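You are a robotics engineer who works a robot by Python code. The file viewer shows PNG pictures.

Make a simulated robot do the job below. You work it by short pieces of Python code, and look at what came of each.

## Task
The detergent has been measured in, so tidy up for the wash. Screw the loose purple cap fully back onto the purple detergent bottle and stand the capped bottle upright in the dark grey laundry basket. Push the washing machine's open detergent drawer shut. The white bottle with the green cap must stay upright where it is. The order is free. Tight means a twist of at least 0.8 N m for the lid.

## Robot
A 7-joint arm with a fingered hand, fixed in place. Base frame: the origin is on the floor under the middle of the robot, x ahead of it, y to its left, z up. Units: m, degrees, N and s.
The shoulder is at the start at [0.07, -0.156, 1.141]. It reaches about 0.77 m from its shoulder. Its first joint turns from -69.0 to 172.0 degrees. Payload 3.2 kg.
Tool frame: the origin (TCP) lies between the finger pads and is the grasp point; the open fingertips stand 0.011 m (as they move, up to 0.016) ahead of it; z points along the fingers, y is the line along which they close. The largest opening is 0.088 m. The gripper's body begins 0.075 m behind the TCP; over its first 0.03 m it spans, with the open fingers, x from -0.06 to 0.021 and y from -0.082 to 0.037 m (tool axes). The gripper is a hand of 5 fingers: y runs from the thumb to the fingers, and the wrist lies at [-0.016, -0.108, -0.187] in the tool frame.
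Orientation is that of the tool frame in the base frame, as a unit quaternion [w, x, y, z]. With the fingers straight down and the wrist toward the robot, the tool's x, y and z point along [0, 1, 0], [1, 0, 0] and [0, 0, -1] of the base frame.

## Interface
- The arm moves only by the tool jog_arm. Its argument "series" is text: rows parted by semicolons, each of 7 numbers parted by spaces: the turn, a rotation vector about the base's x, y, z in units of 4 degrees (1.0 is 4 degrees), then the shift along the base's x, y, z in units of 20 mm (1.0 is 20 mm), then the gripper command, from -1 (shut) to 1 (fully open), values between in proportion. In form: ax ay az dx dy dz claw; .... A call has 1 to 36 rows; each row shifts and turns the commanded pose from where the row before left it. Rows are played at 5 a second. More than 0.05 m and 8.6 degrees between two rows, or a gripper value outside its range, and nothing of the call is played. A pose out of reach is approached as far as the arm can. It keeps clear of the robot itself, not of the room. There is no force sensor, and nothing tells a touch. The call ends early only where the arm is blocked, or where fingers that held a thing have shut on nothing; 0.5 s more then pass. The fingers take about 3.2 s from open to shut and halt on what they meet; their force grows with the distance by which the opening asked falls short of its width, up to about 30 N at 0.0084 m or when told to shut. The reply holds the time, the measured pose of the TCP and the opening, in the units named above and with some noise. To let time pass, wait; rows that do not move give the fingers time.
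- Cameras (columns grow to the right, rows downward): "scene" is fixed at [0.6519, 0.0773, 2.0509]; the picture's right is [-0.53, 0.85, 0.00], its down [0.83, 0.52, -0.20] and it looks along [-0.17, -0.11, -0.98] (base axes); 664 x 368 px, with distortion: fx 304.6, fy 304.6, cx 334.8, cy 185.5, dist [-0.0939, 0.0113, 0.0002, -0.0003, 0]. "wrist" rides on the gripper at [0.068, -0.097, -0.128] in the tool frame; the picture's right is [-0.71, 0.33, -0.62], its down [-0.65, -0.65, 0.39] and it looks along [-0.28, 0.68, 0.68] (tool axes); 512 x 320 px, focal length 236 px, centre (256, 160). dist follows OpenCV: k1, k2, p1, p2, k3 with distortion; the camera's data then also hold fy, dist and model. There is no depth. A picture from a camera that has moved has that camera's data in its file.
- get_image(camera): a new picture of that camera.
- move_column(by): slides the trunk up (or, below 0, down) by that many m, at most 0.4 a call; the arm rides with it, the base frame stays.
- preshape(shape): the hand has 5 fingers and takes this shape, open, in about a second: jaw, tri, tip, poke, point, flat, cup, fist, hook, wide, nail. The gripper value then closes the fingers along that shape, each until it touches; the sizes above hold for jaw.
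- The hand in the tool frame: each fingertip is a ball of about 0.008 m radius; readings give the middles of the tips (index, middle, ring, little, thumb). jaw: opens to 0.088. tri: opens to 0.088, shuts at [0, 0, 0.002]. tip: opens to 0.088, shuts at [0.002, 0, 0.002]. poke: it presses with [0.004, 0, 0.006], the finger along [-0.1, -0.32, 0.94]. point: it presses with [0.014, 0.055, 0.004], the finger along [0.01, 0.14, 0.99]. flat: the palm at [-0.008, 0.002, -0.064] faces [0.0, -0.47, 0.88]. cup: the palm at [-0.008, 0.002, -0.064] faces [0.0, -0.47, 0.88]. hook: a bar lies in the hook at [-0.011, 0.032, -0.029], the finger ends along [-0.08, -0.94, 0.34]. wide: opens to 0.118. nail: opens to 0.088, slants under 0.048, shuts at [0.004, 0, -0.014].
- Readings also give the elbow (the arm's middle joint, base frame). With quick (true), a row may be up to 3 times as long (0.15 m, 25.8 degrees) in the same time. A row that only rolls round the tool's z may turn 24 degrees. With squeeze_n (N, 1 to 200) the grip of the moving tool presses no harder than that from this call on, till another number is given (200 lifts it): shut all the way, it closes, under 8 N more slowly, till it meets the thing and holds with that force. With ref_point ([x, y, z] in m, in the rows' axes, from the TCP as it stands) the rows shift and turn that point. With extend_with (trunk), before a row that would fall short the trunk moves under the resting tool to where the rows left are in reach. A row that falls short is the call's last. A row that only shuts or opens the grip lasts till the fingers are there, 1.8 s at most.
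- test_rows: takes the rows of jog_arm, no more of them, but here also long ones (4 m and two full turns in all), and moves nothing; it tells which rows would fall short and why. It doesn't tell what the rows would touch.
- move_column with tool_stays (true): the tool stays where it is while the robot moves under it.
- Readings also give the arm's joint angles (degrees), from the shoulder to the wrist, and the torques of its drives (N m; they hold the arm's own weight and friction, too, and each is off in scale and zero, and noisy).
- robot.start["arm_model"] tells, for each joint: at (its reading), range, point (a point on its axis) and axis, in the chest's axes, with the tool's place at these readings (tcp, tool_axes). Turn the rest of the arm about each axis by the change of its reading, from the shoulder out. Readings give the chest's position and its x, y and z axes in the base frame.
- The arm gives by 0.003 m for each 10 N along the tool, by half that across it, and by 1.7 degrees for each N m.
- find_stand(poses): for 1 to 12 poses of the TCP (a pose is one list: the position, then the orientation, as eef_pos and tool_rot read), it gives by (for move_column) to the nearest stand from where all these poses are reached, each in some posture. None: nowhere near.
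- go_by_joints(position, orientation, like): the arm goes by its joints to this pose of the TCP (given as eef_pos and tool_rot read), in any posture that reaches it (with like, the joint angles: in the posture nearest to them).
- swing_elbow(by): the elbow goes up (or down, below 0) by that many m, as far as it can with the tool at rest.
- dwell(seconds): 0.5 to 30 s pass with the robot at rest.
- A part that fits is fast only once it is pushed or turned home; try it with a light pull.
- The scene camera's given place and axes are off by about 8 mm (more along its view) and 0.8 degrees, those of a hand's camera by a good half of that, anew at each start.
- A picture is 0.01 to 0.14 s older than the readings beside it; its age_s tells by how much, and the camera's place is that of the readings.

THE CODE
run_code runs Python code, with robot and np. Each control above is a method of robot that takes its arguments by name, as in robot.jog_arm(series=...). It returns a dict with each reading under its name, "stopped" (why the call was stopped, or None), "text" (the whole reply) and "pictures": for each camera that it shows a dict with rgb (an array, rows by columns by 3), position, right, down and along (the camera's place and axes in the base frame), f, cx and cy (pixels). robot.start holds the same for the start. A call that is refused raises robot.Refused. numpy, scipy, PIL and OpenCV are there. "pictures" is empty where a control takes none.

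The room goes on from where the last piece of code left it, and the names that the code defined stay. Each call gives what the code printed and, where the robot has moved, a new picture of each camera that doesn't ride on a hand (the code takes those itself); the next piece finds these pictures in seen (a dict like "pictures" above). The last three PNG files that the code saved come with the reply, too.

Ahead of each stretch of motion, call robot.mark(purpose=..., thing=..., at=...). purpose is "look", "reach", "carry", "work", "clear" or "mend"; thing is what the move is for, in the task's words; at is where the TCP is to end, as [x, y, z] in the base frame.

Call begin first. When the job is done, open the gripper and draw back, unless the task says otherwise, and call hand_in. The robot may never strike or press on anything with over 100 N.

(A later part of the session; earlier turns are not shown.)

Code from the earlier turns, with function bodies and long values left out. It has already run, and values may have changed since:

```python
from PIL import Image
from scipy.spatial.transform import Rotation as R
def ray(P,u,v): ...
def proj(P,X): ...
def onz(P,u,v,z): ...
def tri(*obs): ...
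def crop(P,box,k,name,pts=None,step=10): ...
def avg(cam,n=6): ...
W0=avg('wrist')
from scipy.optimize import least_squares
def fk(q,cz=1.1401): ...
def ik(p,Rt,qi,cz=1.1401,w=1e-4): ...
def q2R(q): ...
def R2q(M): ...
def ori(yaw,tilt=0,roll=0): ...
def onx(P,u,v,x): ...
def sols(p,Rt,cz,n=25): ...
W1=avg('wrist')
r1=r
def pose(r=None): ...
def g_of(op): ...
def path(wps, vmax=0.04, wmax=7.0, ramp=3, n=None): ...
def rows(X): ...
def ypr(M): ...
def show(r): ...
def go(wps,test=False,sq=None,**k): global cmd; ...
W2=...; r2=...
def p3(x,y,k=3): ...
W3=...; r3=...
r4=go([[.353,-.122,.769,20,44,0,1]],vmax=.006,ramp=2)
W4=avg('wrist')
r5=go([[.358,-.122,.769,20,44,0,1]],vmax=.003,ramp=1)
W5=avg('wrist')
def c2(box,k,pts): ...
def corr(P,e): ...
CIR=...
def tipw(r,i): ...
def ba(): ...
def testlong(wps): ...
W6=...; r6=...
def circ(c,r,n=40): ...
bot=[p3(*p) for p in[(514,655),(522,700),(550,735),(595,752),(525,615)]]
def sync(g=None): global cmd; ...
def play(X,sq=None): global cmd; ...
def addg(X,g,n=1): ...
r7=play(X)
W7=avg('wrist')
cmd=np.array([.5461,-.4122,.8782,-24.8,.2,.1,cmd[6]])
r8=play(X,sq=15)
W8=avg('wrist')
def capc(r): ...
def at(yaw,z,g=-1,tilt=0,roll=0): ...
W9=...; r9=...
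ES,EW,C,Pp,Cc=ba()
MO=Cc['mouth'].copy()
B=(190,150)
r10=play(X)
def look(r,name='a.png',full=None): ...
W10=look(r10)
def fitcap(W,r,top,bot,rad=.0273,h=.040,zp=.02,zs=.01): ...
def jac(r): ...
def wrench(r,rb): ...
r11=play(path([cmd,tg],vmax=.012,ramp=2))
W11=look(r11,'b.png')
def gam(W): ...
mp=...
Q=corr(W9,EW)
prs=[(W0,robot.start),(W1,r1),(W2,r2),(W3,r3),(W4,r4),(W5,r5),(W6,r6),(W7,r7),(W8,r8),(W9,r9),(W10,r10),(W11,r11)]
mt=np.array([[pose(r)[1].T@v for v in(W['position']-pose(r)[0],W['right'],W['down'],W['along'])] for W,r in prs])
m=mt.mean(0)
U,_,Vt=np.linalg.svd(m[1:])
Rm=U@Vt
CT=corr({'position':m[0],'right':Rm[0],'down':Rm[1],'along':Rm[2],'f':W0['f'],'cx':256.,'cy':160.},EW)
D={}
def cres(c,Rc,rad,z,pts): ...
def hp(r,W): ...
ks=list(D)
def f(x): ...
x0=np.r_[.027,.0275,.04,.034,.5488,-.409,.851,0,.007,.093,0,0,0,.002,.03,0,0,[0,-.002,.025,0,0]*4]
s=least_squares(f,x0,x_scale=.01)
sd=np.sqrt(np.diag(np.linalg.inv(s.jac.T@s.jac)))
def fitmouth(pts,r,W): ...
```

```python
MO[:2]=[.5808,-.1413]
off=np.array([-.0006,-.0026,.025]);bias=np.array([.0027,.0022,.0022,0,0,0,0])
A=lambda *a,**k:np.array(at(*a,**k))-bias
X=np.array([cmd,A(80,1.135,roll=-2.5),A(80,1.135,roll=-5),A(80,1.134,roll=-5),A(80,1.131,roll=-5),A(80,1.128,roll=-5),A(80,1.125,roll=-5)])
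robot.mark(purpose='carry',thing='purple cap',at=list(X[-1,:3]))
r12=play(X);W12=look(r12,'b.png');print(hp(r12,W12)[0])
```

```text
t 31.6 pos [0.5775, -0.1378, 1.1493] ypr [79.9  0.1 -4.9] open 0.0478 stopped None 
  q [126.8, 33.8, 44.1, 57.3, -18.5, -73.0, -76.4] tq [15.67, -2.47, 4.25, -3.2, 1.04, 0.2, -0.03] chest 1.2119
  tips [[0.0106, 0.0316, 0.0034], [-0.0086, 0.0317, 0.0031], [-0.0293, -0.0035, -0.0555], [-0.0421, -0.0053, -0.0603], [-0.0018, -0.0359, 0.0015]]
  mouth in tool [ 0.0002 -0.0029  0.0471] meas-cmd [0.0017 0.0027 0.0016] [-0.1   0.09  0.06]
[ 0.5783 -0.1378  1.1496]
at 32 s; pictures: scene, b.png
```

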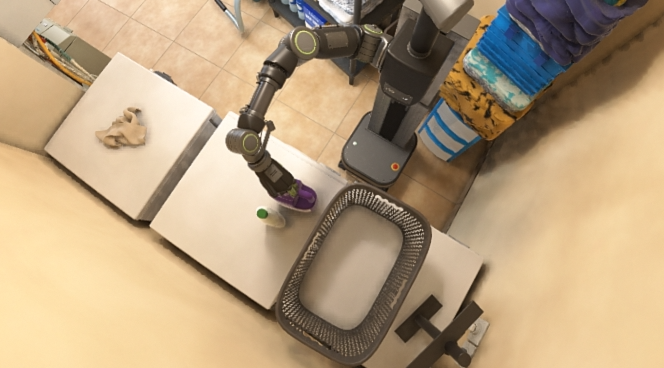

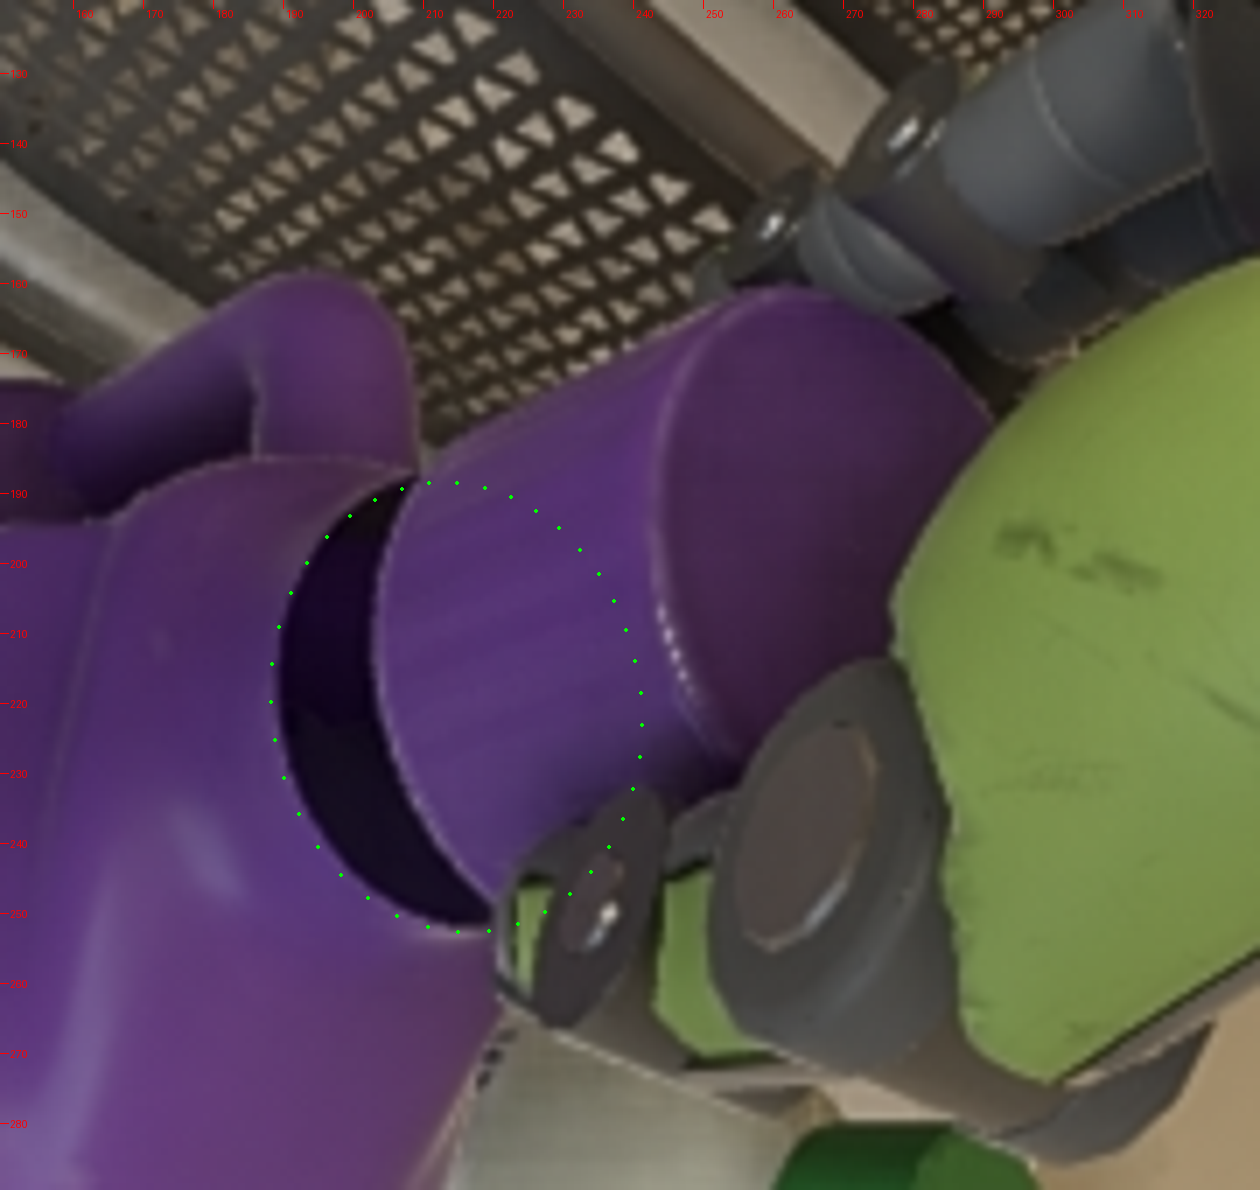

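```python
robot.mark(purpose='carry',thing='purple cap',at=list(A(80,1.104,roll=-5)[:3]))
r13=play(np.array([cmd]+[A(80,z,roll=-5) for z in(1.122,1.118,1.114,1.111)]));W13=look(r13,'a.png');e=hp(r13,W13)[0]-cmd[:3];print(e)
if e[2]<.004 and r13['joint torques'][0]>12.5:
    r14=play(np.array([cmd]+[A(80,z,roll=-5) for z in(1.108,1.105,1.103)]));W14=look(r14,'b.png');e=hp(r14,W14)[0]-cmd[:3];print(e)
```

```text
t 32.8 pos [0.5762, -0.1392, 1.1366] ypr [80.   0.1 -4.9] open 0.0479 stopped None 
  q [126.4, 34.7, 43.7, 59.4, -18.8, -71.0, -77.0] tq [15.53, -1.56, 4.06, -3.06, 0.91, 0.32, -0.05] chest 1.2119
  tips [[0.0106, 0.0316, 0.0034], [-0.0086, 0.0317, 0.0031], [-0.0293, -0.0035, -0.0555], [-0.0421, -0.0053, -0.0603], [-0.0016, -0.0367, 0.0022]]
  mouth in tool [-0.0019 -0.0013  0.0345] meas-cmd [0.0004 0.0013 0.0029] [0.01 0.09 0.06]
[0.0008 0.0021 0.0025]
t 33.7 pos [0.5754, -0.1399, 1.1279] ypr [80.   0.1 -4.9] open 0.0479 stopped None 
  q [125.9, 35.1, 43.4, 60.3, -18.9, -69.9, -77.4] tq [15.43, -1.47, 3.92, -2.79, 0.78, 0.33, -0.05] chest 1.2119
  tips [[0.0106, 0.0316, 0.0034], [-0.0086, 0.0317, 0.0031], [-0.0293, -0.0035, -0.0555], [-0.0421, -0.0053, -0.0603], [-0.0016, -0.0367, 0.0022]]
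  mouth in tool [-0.0033 -0.0005  0.0259] meas-cmd [-0.0004  0.0006  0.0022] [0.01 0.09 0.06]
[0.0002 0.0013 0.0022]
at 34 s; pictures: scene, a.png, b.png
```

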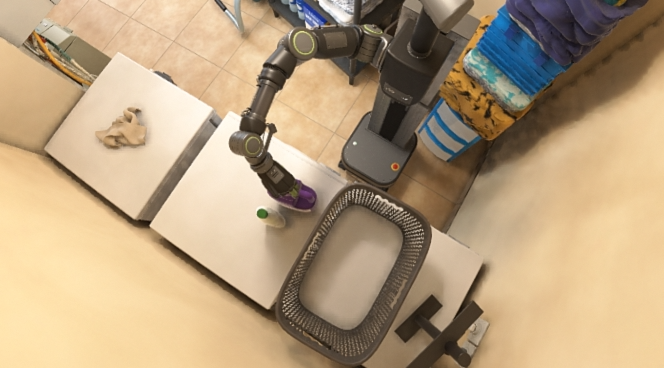

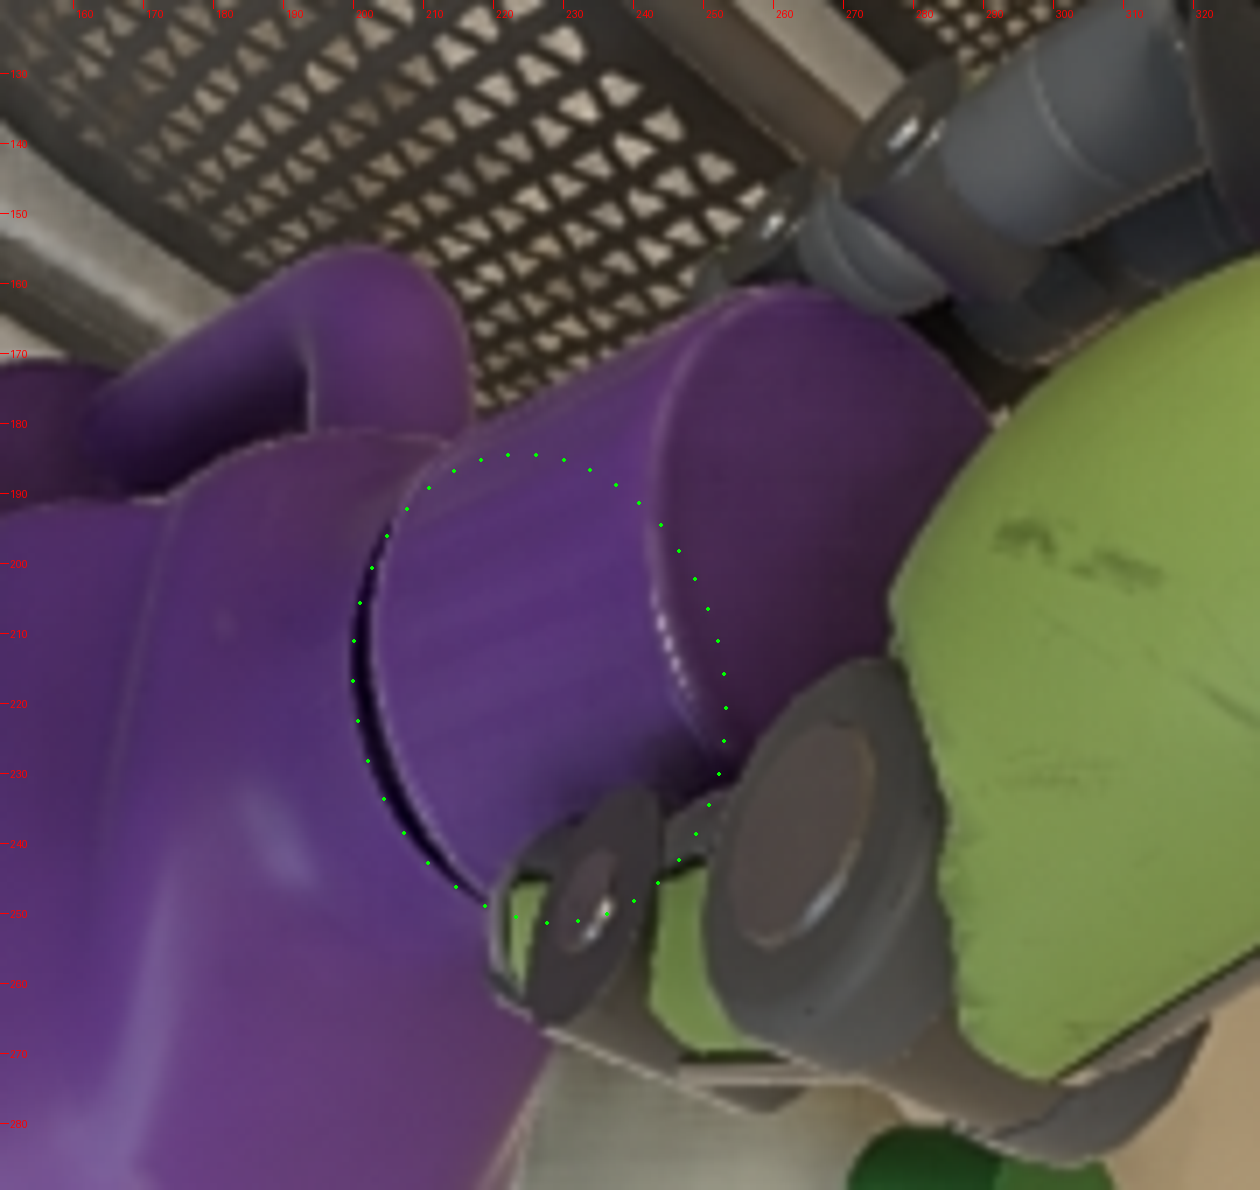

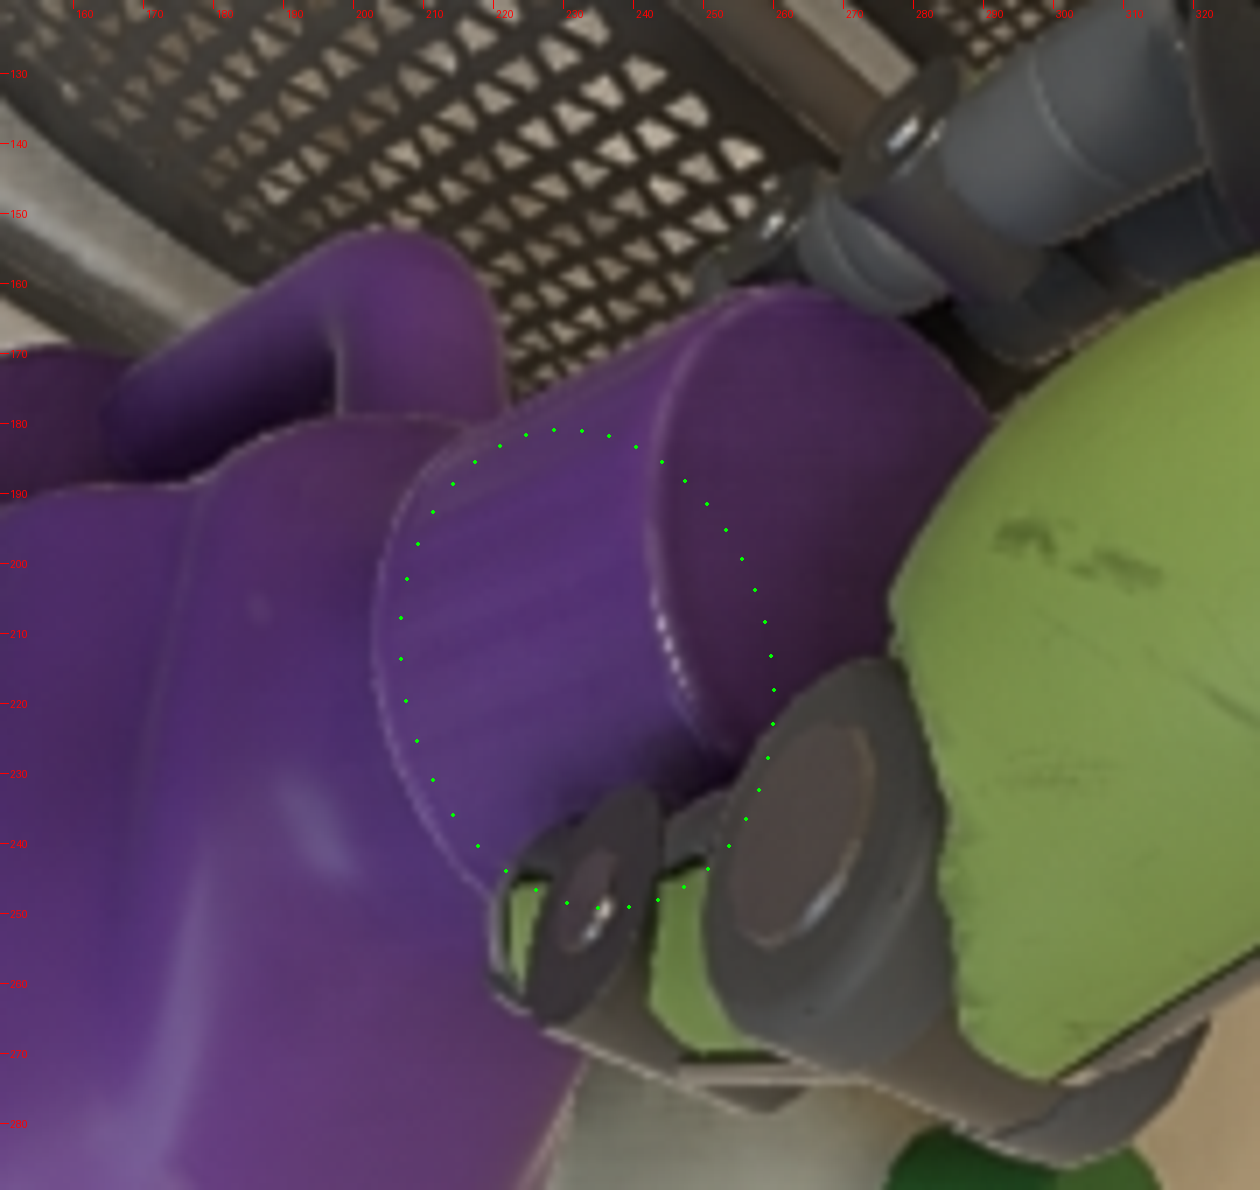

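```python
bias=np.array([.001,.0016,.0022,0,0,0,0])
robot.mark(purpose='work',thing='purple cap',at=list(A(80,1.099,roll=-5)[:3]))
r15=play(np.array([cmd]+[A(80,z,roll=-5) for z in(1.101,1.099)]),sq=200);W15=look(r15,'a.png');print(hp(r15,W15)[0]-cmd[:3])
print(testlong([A(y,1.099,roll=-5) for y in range(70,-110,-10)]))
```

```text
t 34.4 pos [0.5779, -0.1373, 1.1238] ypr [80.   0.1 -4.9] open 0.0396 stopped None 
  q [125.1, 34.8, 43.5, 59.8, -18.7, -69.7, -77.8] tq [17.05, -1.8, 3.78, -3.43, 0.52, 1.0, -0.02] chest 1.2131
  tips [[0.0097, 0.0283, 0.0034], [-0.0096, 0.0288, 0.0024], [-0.0293, -0.0035, -0.0555], [-0.0421, -0.0053, -0.0603], [-0.0016, -0.0367, 0.0022]]
  mouth in tool [-0.0017 -0.0035  0.0217] meas-cmd [0.0004 0.0026 0.0021] [0.01 0.09 0.06]
[0.0005 0.003  0.0025]
every row is in reach
at 34 s; pictures: scene, a.png
```

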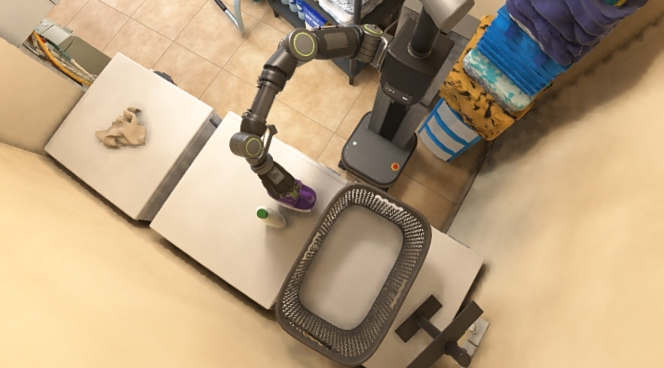

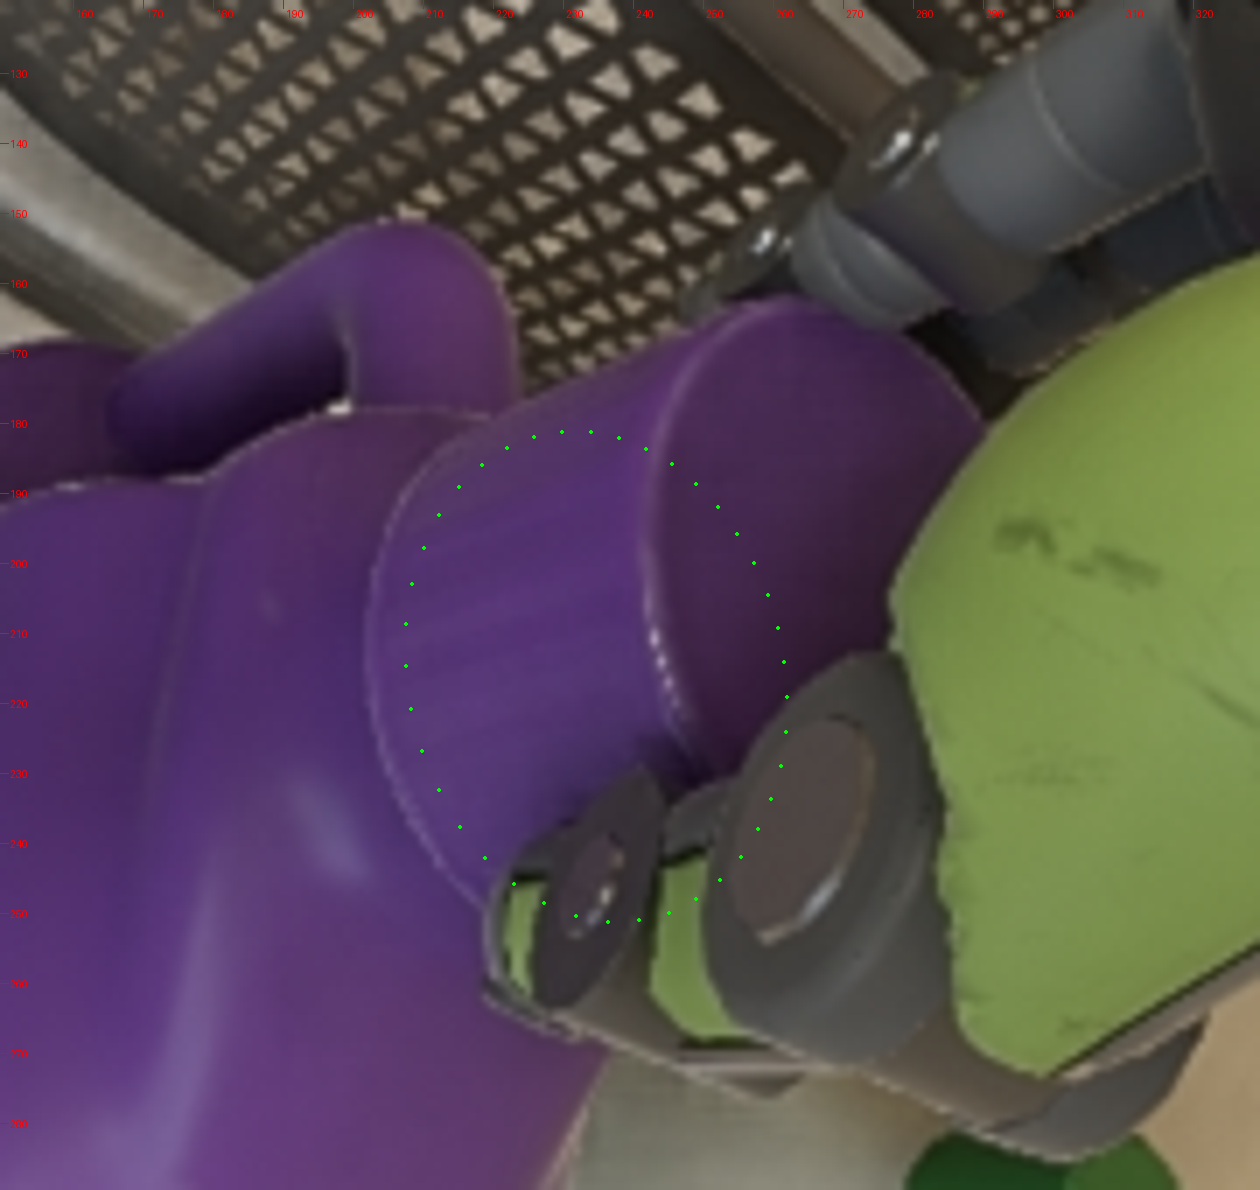

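```python
off=np.array([-.0006,-.0034,.025]);bias=np.array([.0007,.0024,.0022,0,0,0,0])
z=1.099
for i in range(3):
    z-=.004
    robot.mark(purpose='work',thing='purple cap',at=list(A(80,z,roll=-5)[:3]))
    r16=play(np.array([cmd]+[A(80,zz,roll=-5) for zz in(z+.002,z)]));W16=look(r16,'a.png');e=hp(r16,W16)[0]-cmd[:3];print(z,e)
    if e[2]>.0036 or r16['joint torques'][0]<13.3:break
```

```text
t 35.2 pos [0.5777, -0.1372, 1.1235] ypr [79.9  0.1 -5.1] open 0.0391 stopped None 
  q [123.8, 35.7, 46.1, 59.9, -21.2, -69.5, -76.8] tq [12.81, -1.08, 2.9, -2.53, -0.13, 0.85, -0.1] chest 1.2131
  tips [[0.0089, 0.0281, 0.003], [-0.0096, 0.0288, 0.0024], [-0.0293, -0.0035, -0.0555], [-0.0421, -0.0053, -0.0603], [-0.0016, -0.0367, 0.0022]]
  mouth in tool [-0.0019 -0.0035  0.0214] meas-cmd [-0.0003  0.0027  0.0058] [-0.1   0.1  -0.06]
1.095 [-0.0005  0.0032  0.0056]
at 35 s; pictures: scene, a.png
```

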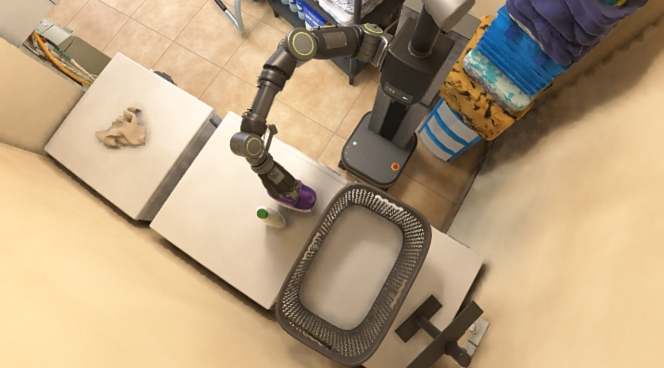

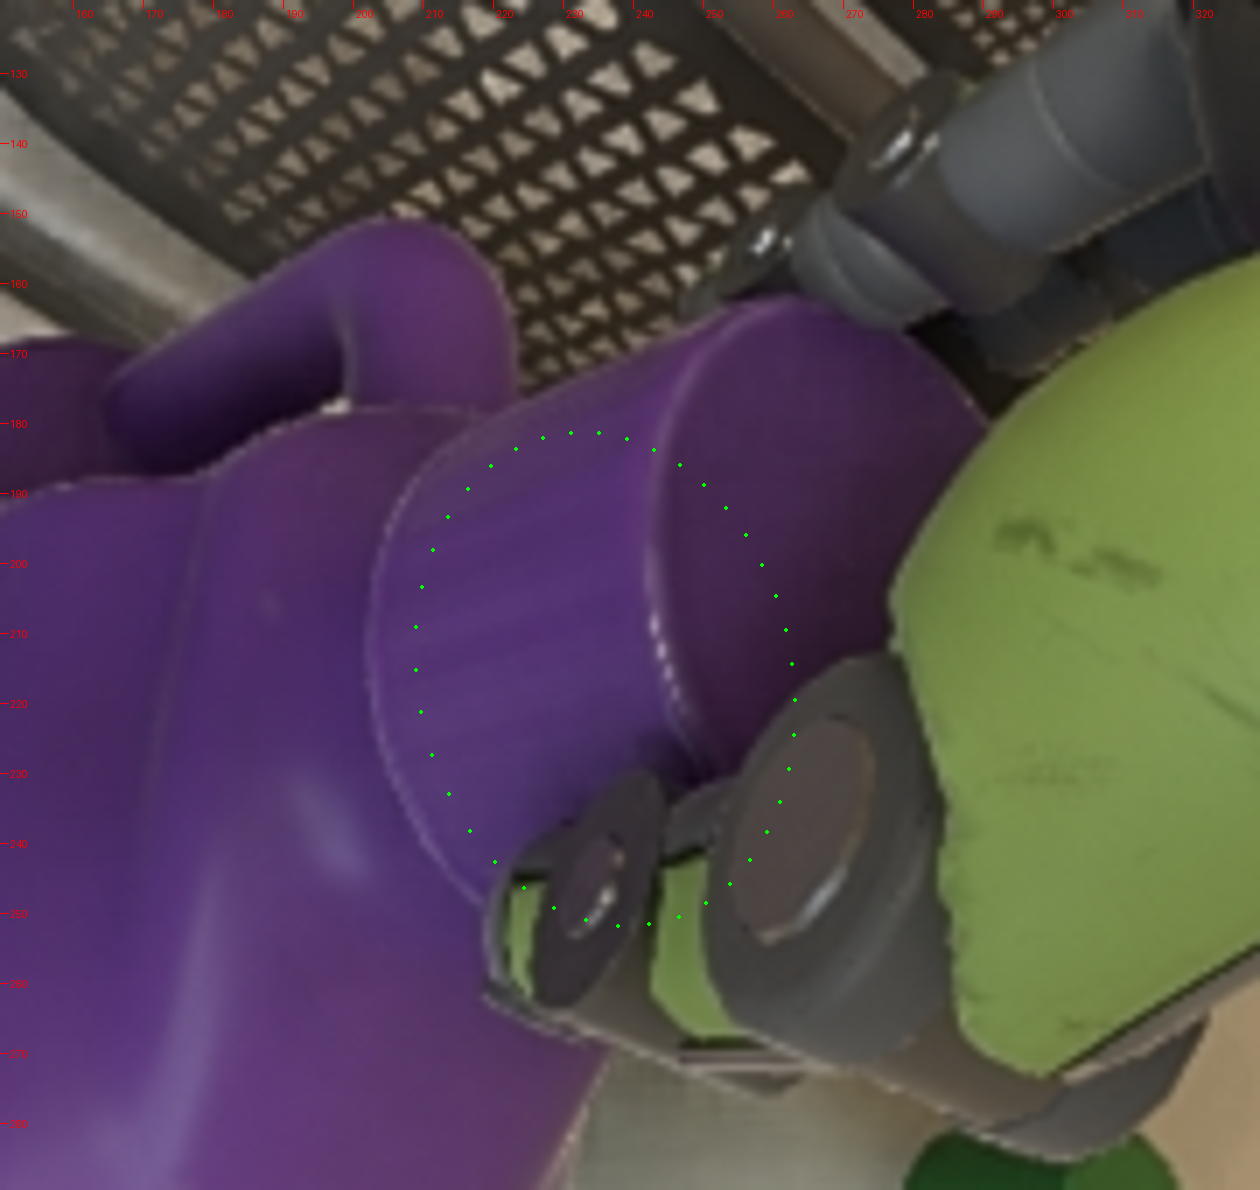

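```python
def turn(y1,z1,z0,roll,step=7.5,ramp=2,g=-1):
    y0=cmd[3]
    for n in range(1,60):
        v=np.minimum(1,np.minimum(np.arange(1,n+1),np.arange(n,0,-1))/ramp)
        if v.sum()*step>=abs(y1-y0):break
    u=np.cumsum(v)/v.sum()
    X=np.array([cmd]+[A(y0+(y1-y0)*a,z0+(z1-z0)*a,roll=roll,g=g) for a in u])
    robot.mark(purpose='work',thing='purple cap',at=list(X[-1,:3]))
    return play(X)
def both(r,tag=''):
    W=avg('wrist',3);S=avg('scene',3);print('  err',(hp(r,W)[0]-cmd[:3]),(ypr(pose(r)[1])-cmd[3:6]).round(2))
    im=Image.new('RGB',(1664,640));im.paste(Image.fromarray(W['rgb']).resize((1024,640),Image.BICUBIC),(0,0))
    crop(S,(250,150,330,230),8,'t_.png',pts=BO);im.paste(Image.open('t_.png'),(1024,0));import os;os.remove('t_.png');im.save('v%s.png'%tag);return W,S
BO=c2((220,125),9,[(423,585),(440,510),(480,465),(540,453),(630,470),(725,503),(800,555),(850,600),(870,660),(850,730),(815,778),(750,783),(650,760),(560,720),(460,655)])
r17=turn(50,1.0945,1.095,-5);W17,S17=both(r17)
```

```text
t 36.5 pos [0.5806, -0.1369, 1.1227] ypr [50.2  0.3 -4.9] open 0.0389 stopped None 
  q [139.7, 37.8, 31.8, 81.2, -27.8, -45.2, -43.5] tq [13.16, -2.39, 2.58, -3.62, -0.45, 1.32, -0.02] chest 1.213
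  tips [[0.0103, 0.0278, 0.003], [-0.0096, 0.0288, 0.0024], [-0.0293, -0.0035, -0.0555], [-0.0421, -0.0053, -0.0603], [-0.0016, -0.0367, 0.0022]]
  err [0.0004 0.0028 0.0065] [0.2  0.31 0.11]
at 37 s; pictures: scene, v.png
```

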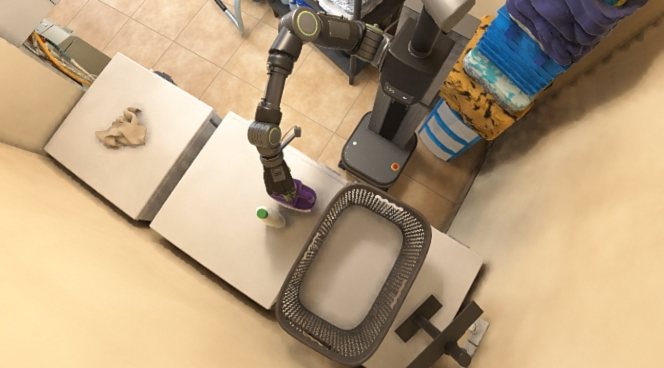

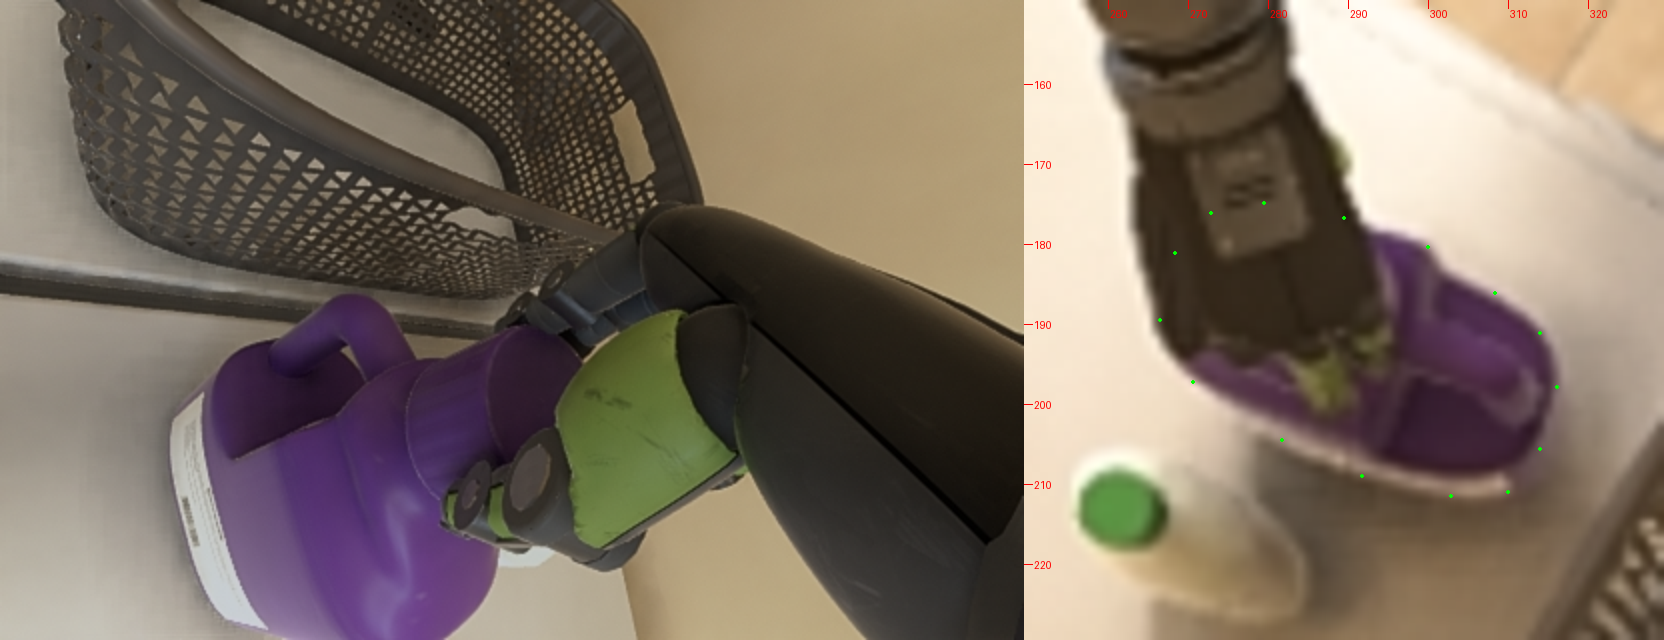

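```python
r18=turn(-25,1.0935,1.0945,-5);W18,S18=both(r18,'1')
if abs(ypr(pose(r18)[1])[0]-cmd[3])<.6 and abs(r18['joint torques'][6])<.25:
    r19=turn(-95,1.0925,1.0935,-5);W19,S19=both(r19,'2')
```

```text
t 39.1 pos [0.5849, -0.1396, 1.1216] ypr [-24.8   0.2  -4.6] open 0.0385 stopped None 
  q [153.6, -14.0, -1.1, 89.5, -17.2, -35.1, 43.7] tq [10.13, 1.15, -1.97, -3.23, -0.1, -0.28, 0.05] chest 1.2118
  tips [[0.0103, 0.0278, 0.003], [-0.0104, 0.0288, 0.0025], [-0.0293, -0.0035, -0.0555], [-0.0421, -0.0053, -0.0603], [-0.0008, -0.037, 0.0022]]
  err [0.0011 0.0035 0.0061] [0.16 0.18 0.39]
t 41.8 pos [0.5844, -0.146, 1.1211] ypr [-94.8   0.2  -4.9] open 0.0382 stopped None 
  q [118.9, -13.7, -1.3, 32.8, -27.2, -99.6, 102.5] tq [14.15, 1.27, -0.46, -3.14, 0.02, -0.16, 0.11] chest 1.2122
  tips [[0.0103, 0.0278, 0.003], [-0.0083, 0.0291, 0.0029], [-0.0293, -0.0035, -0.0555], [-0.0421, -0.0053, -0.0603], [-0.0022, -0.0377, 0.0014]]
  err [0.0012 0.0015 0.0063] [0.19 0.21 0.07]
at 42 s; pictures: scene, v1.png, v2.png
```

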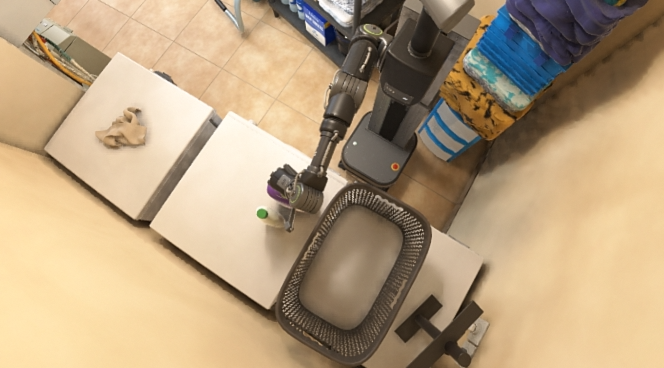

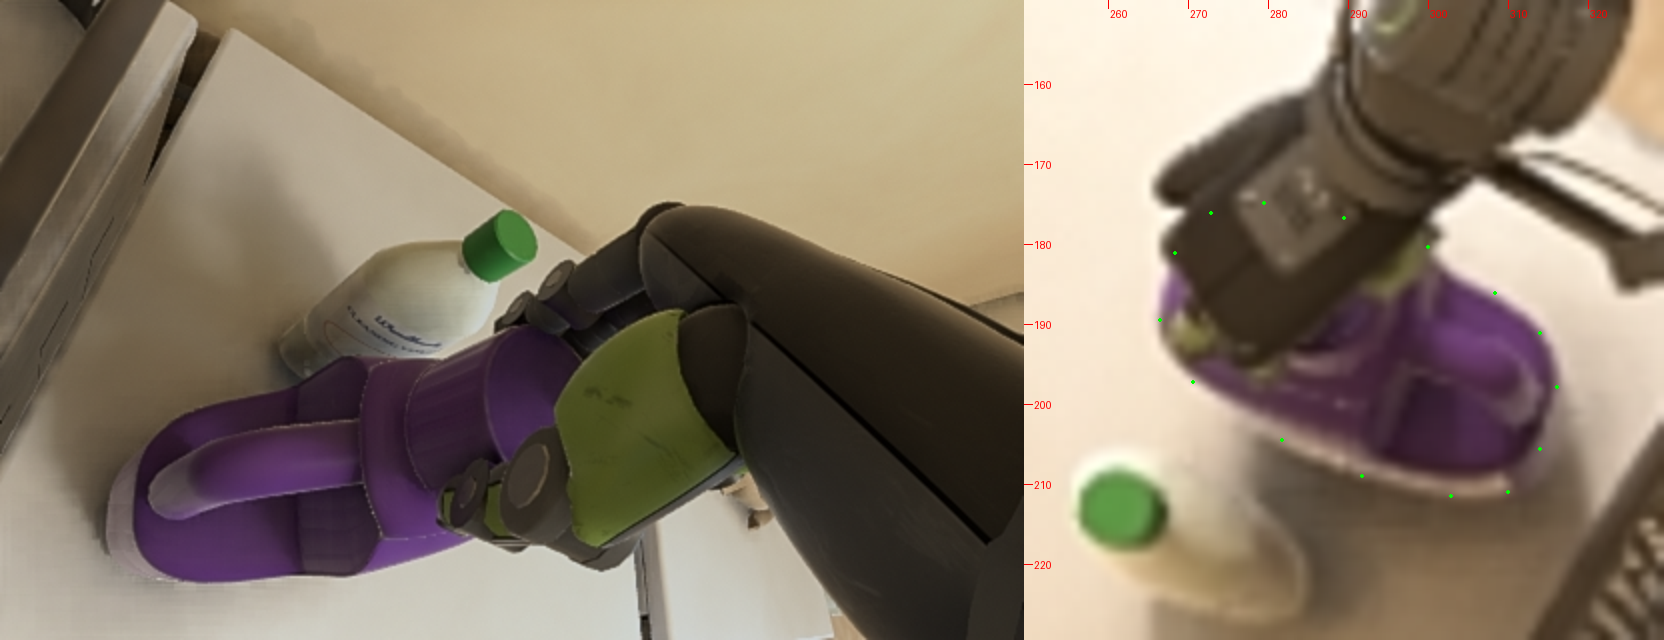

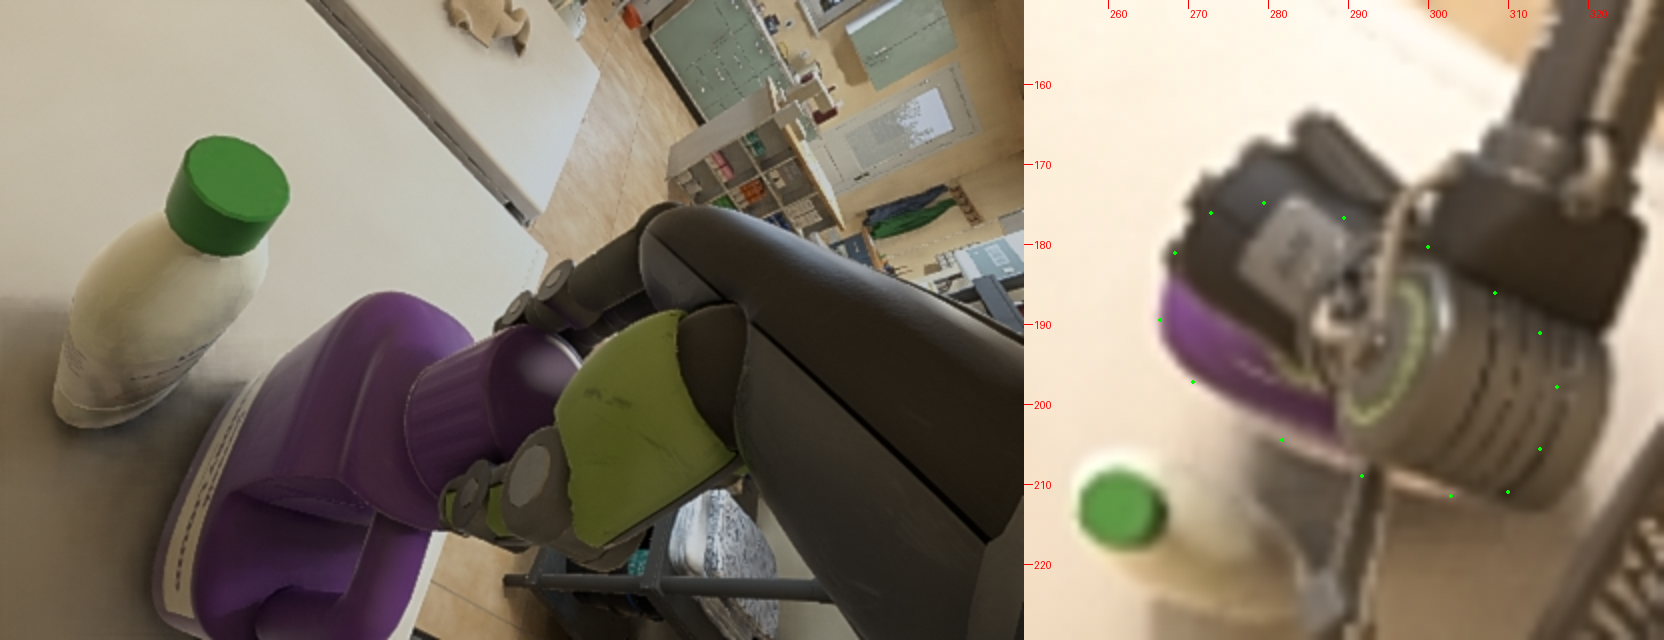

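```python
go_=g_of(.078)
X=[cmd.copy(),A(-95,1.0962,roll=-5)]
a=A(-95,1.0962,roll=-5,g=go_);X.append(a)
off=np.array([0,-.0025,.024]);bias=np.array([.001,.0024,.0022,0,0,0,0])
n=24;v=np.minimum(1,np.minimum(np.arange(1,n+1),np.arange(n,0,-1))/3);u=np.cumsum(v)/v.sum()
X+= [A(-95+175*k,1.0962,roll=-5*(1-min(1,2*k)),g=go_) for k in u]
X=addg(np.array(X),-1)
t=robot.test_rows(series=rows(X))['text'];print(t)
if t.startswith('every'):
    robot.mark(purpose='work',thing='purple cap',at=list(X[-1,:3]))
    r20=play(X);W20,S20=both(r20)
```

```text
every row is in reach
fingertips at the last pose, as now bent (base frame): [[0.577, -0.11, 1.116], [0.596, -0.112, 1.116], [0.61, -0.147, 1.175], [0.622, -0.151, 1.179], [0.577, -0.176, 1.117]]
t 50.5 pos [0.5807, -0.1374, 1.1194] ypr [79.7 -0.3 -0. ] open 0.0403 stopped None 
  q [115.9, 33.9, 56.4, 50.6, -27.3, -77.9, -73.0] tq [17.6, -0.9, 3.67, -3.06, 0.72, 0.53, -0.01] chest 1.2117
  tips [[0.0103, 0.0278, 0.003], [-0.0119, 0.0288, 0.0031], [-0.0285, -0.0055, -0.052], [-0.0409, -0.0069, -0.0572], [-0.0014, -0.0374, 0.0021]]
  err [-0.      0.0037  0.0017] [-0.33 -0.34 -0.03]
at 51 s; pictures: scene, v.png
```

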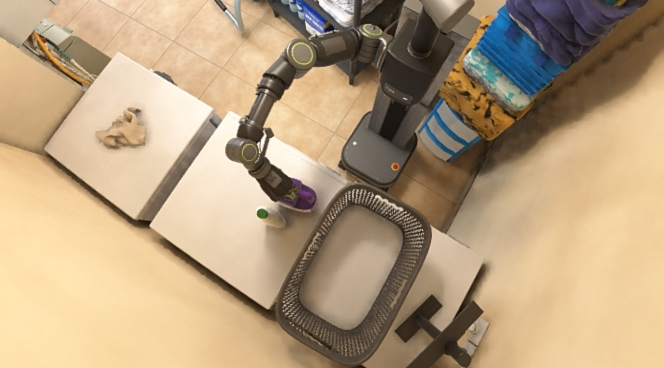

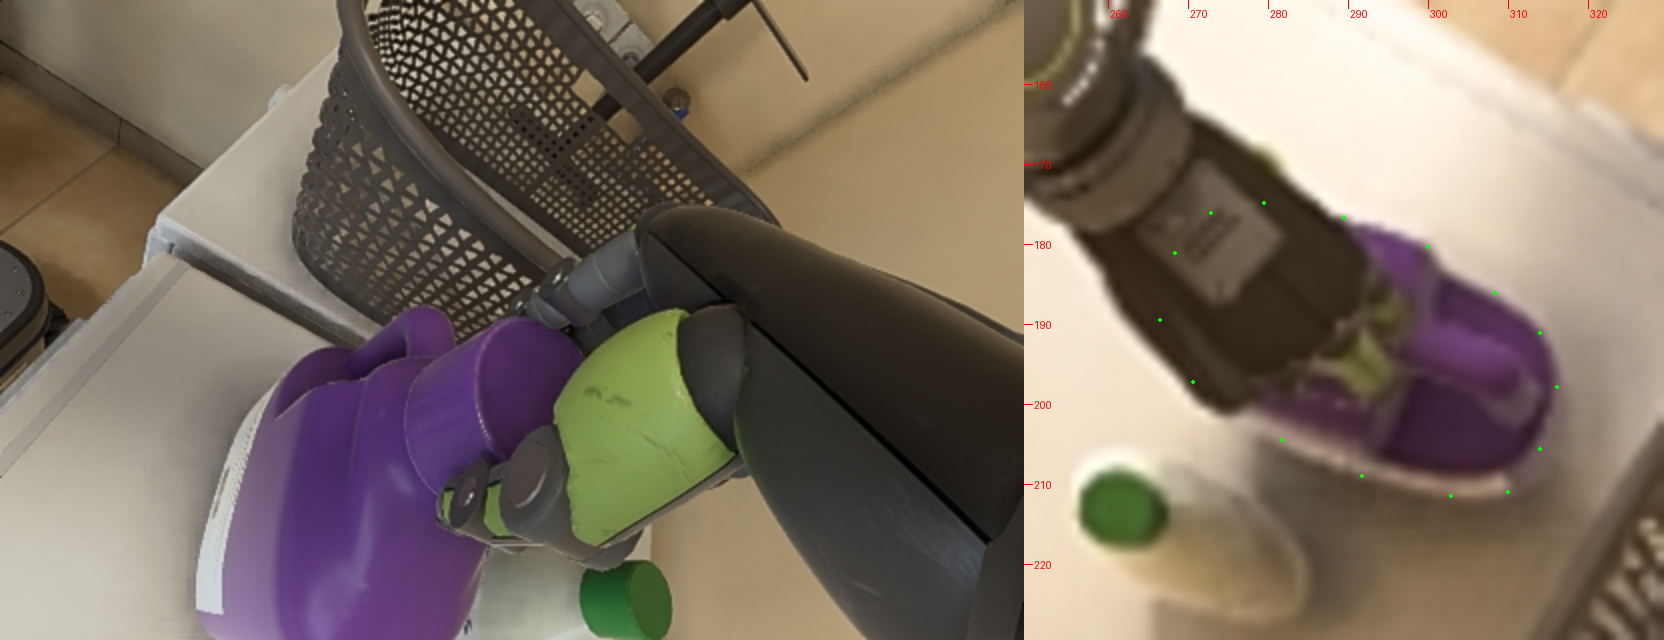

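```python
off=np.array([0,-.0038,.024]);bias=np.array([.0006,.003,.0022,0,0,0,0])
r21=turn(20,1.088,1.0955,0);W21,S21=both(r21,'1')
def lag(r):return ypr(pose(r)[1])[0]-cmd[3]
if lag(r21)<.7 and abs(r21['joint torques'][6])<.3:
    r22=turn(-5,1.086,1.088,0);W22,S22=both(r22,'2')
```

```text
t 52.9 pos [0.5859, -0.1394, 1.1184] ypr [20.  -0.1 -0.1] open 0.0398 stopped None 
  q [145.1, 35.6, 28.2, 89.8, -49.7, -37.2, 5.5] tq [8.63, -2.19, 1.1, -1.51, -0.25, -0.48, -0.02] chest 1.2118
  tips [[0.0103, 0.0278, 0.003], [-0.0092, 0.0288, 0.0034], [-0.0275, -0.0024, -0.0562], [-0.0422, -0.0061, -0.0591], [0.0008, -0.0367, 0.0037]]
  err [0.0022 0.0034 0.0086] [ 0.04 -0.09 -0.07]
t 54.3 pos [0.585, -0.1428, 1.118] ypr [-4.5  0.1 -0.2] open 0.0396 stopped None 
  q [152.5, 18.6, 16.3, 94.5, -52.8, -32.9, 41.4] tq [5.87, -1.85, 1.22, -1.07, 0.75, -0.5, 0.33] chest 1.2128
  tips [[0.0103, 0.0278, 0.003], [-0.0092, 0.0288, 0.0034], [-0.0275, -0.0024, -0.0562], [-0.0426, -0.0051, -0.0604], [-0.0019, -0.0372, 0.0022]]
  err [0.002  0.0014 0.01  ] [ 0.46  0.09 -0.24]
at 54 s; pictures: scene, v1.png, v2.png
```

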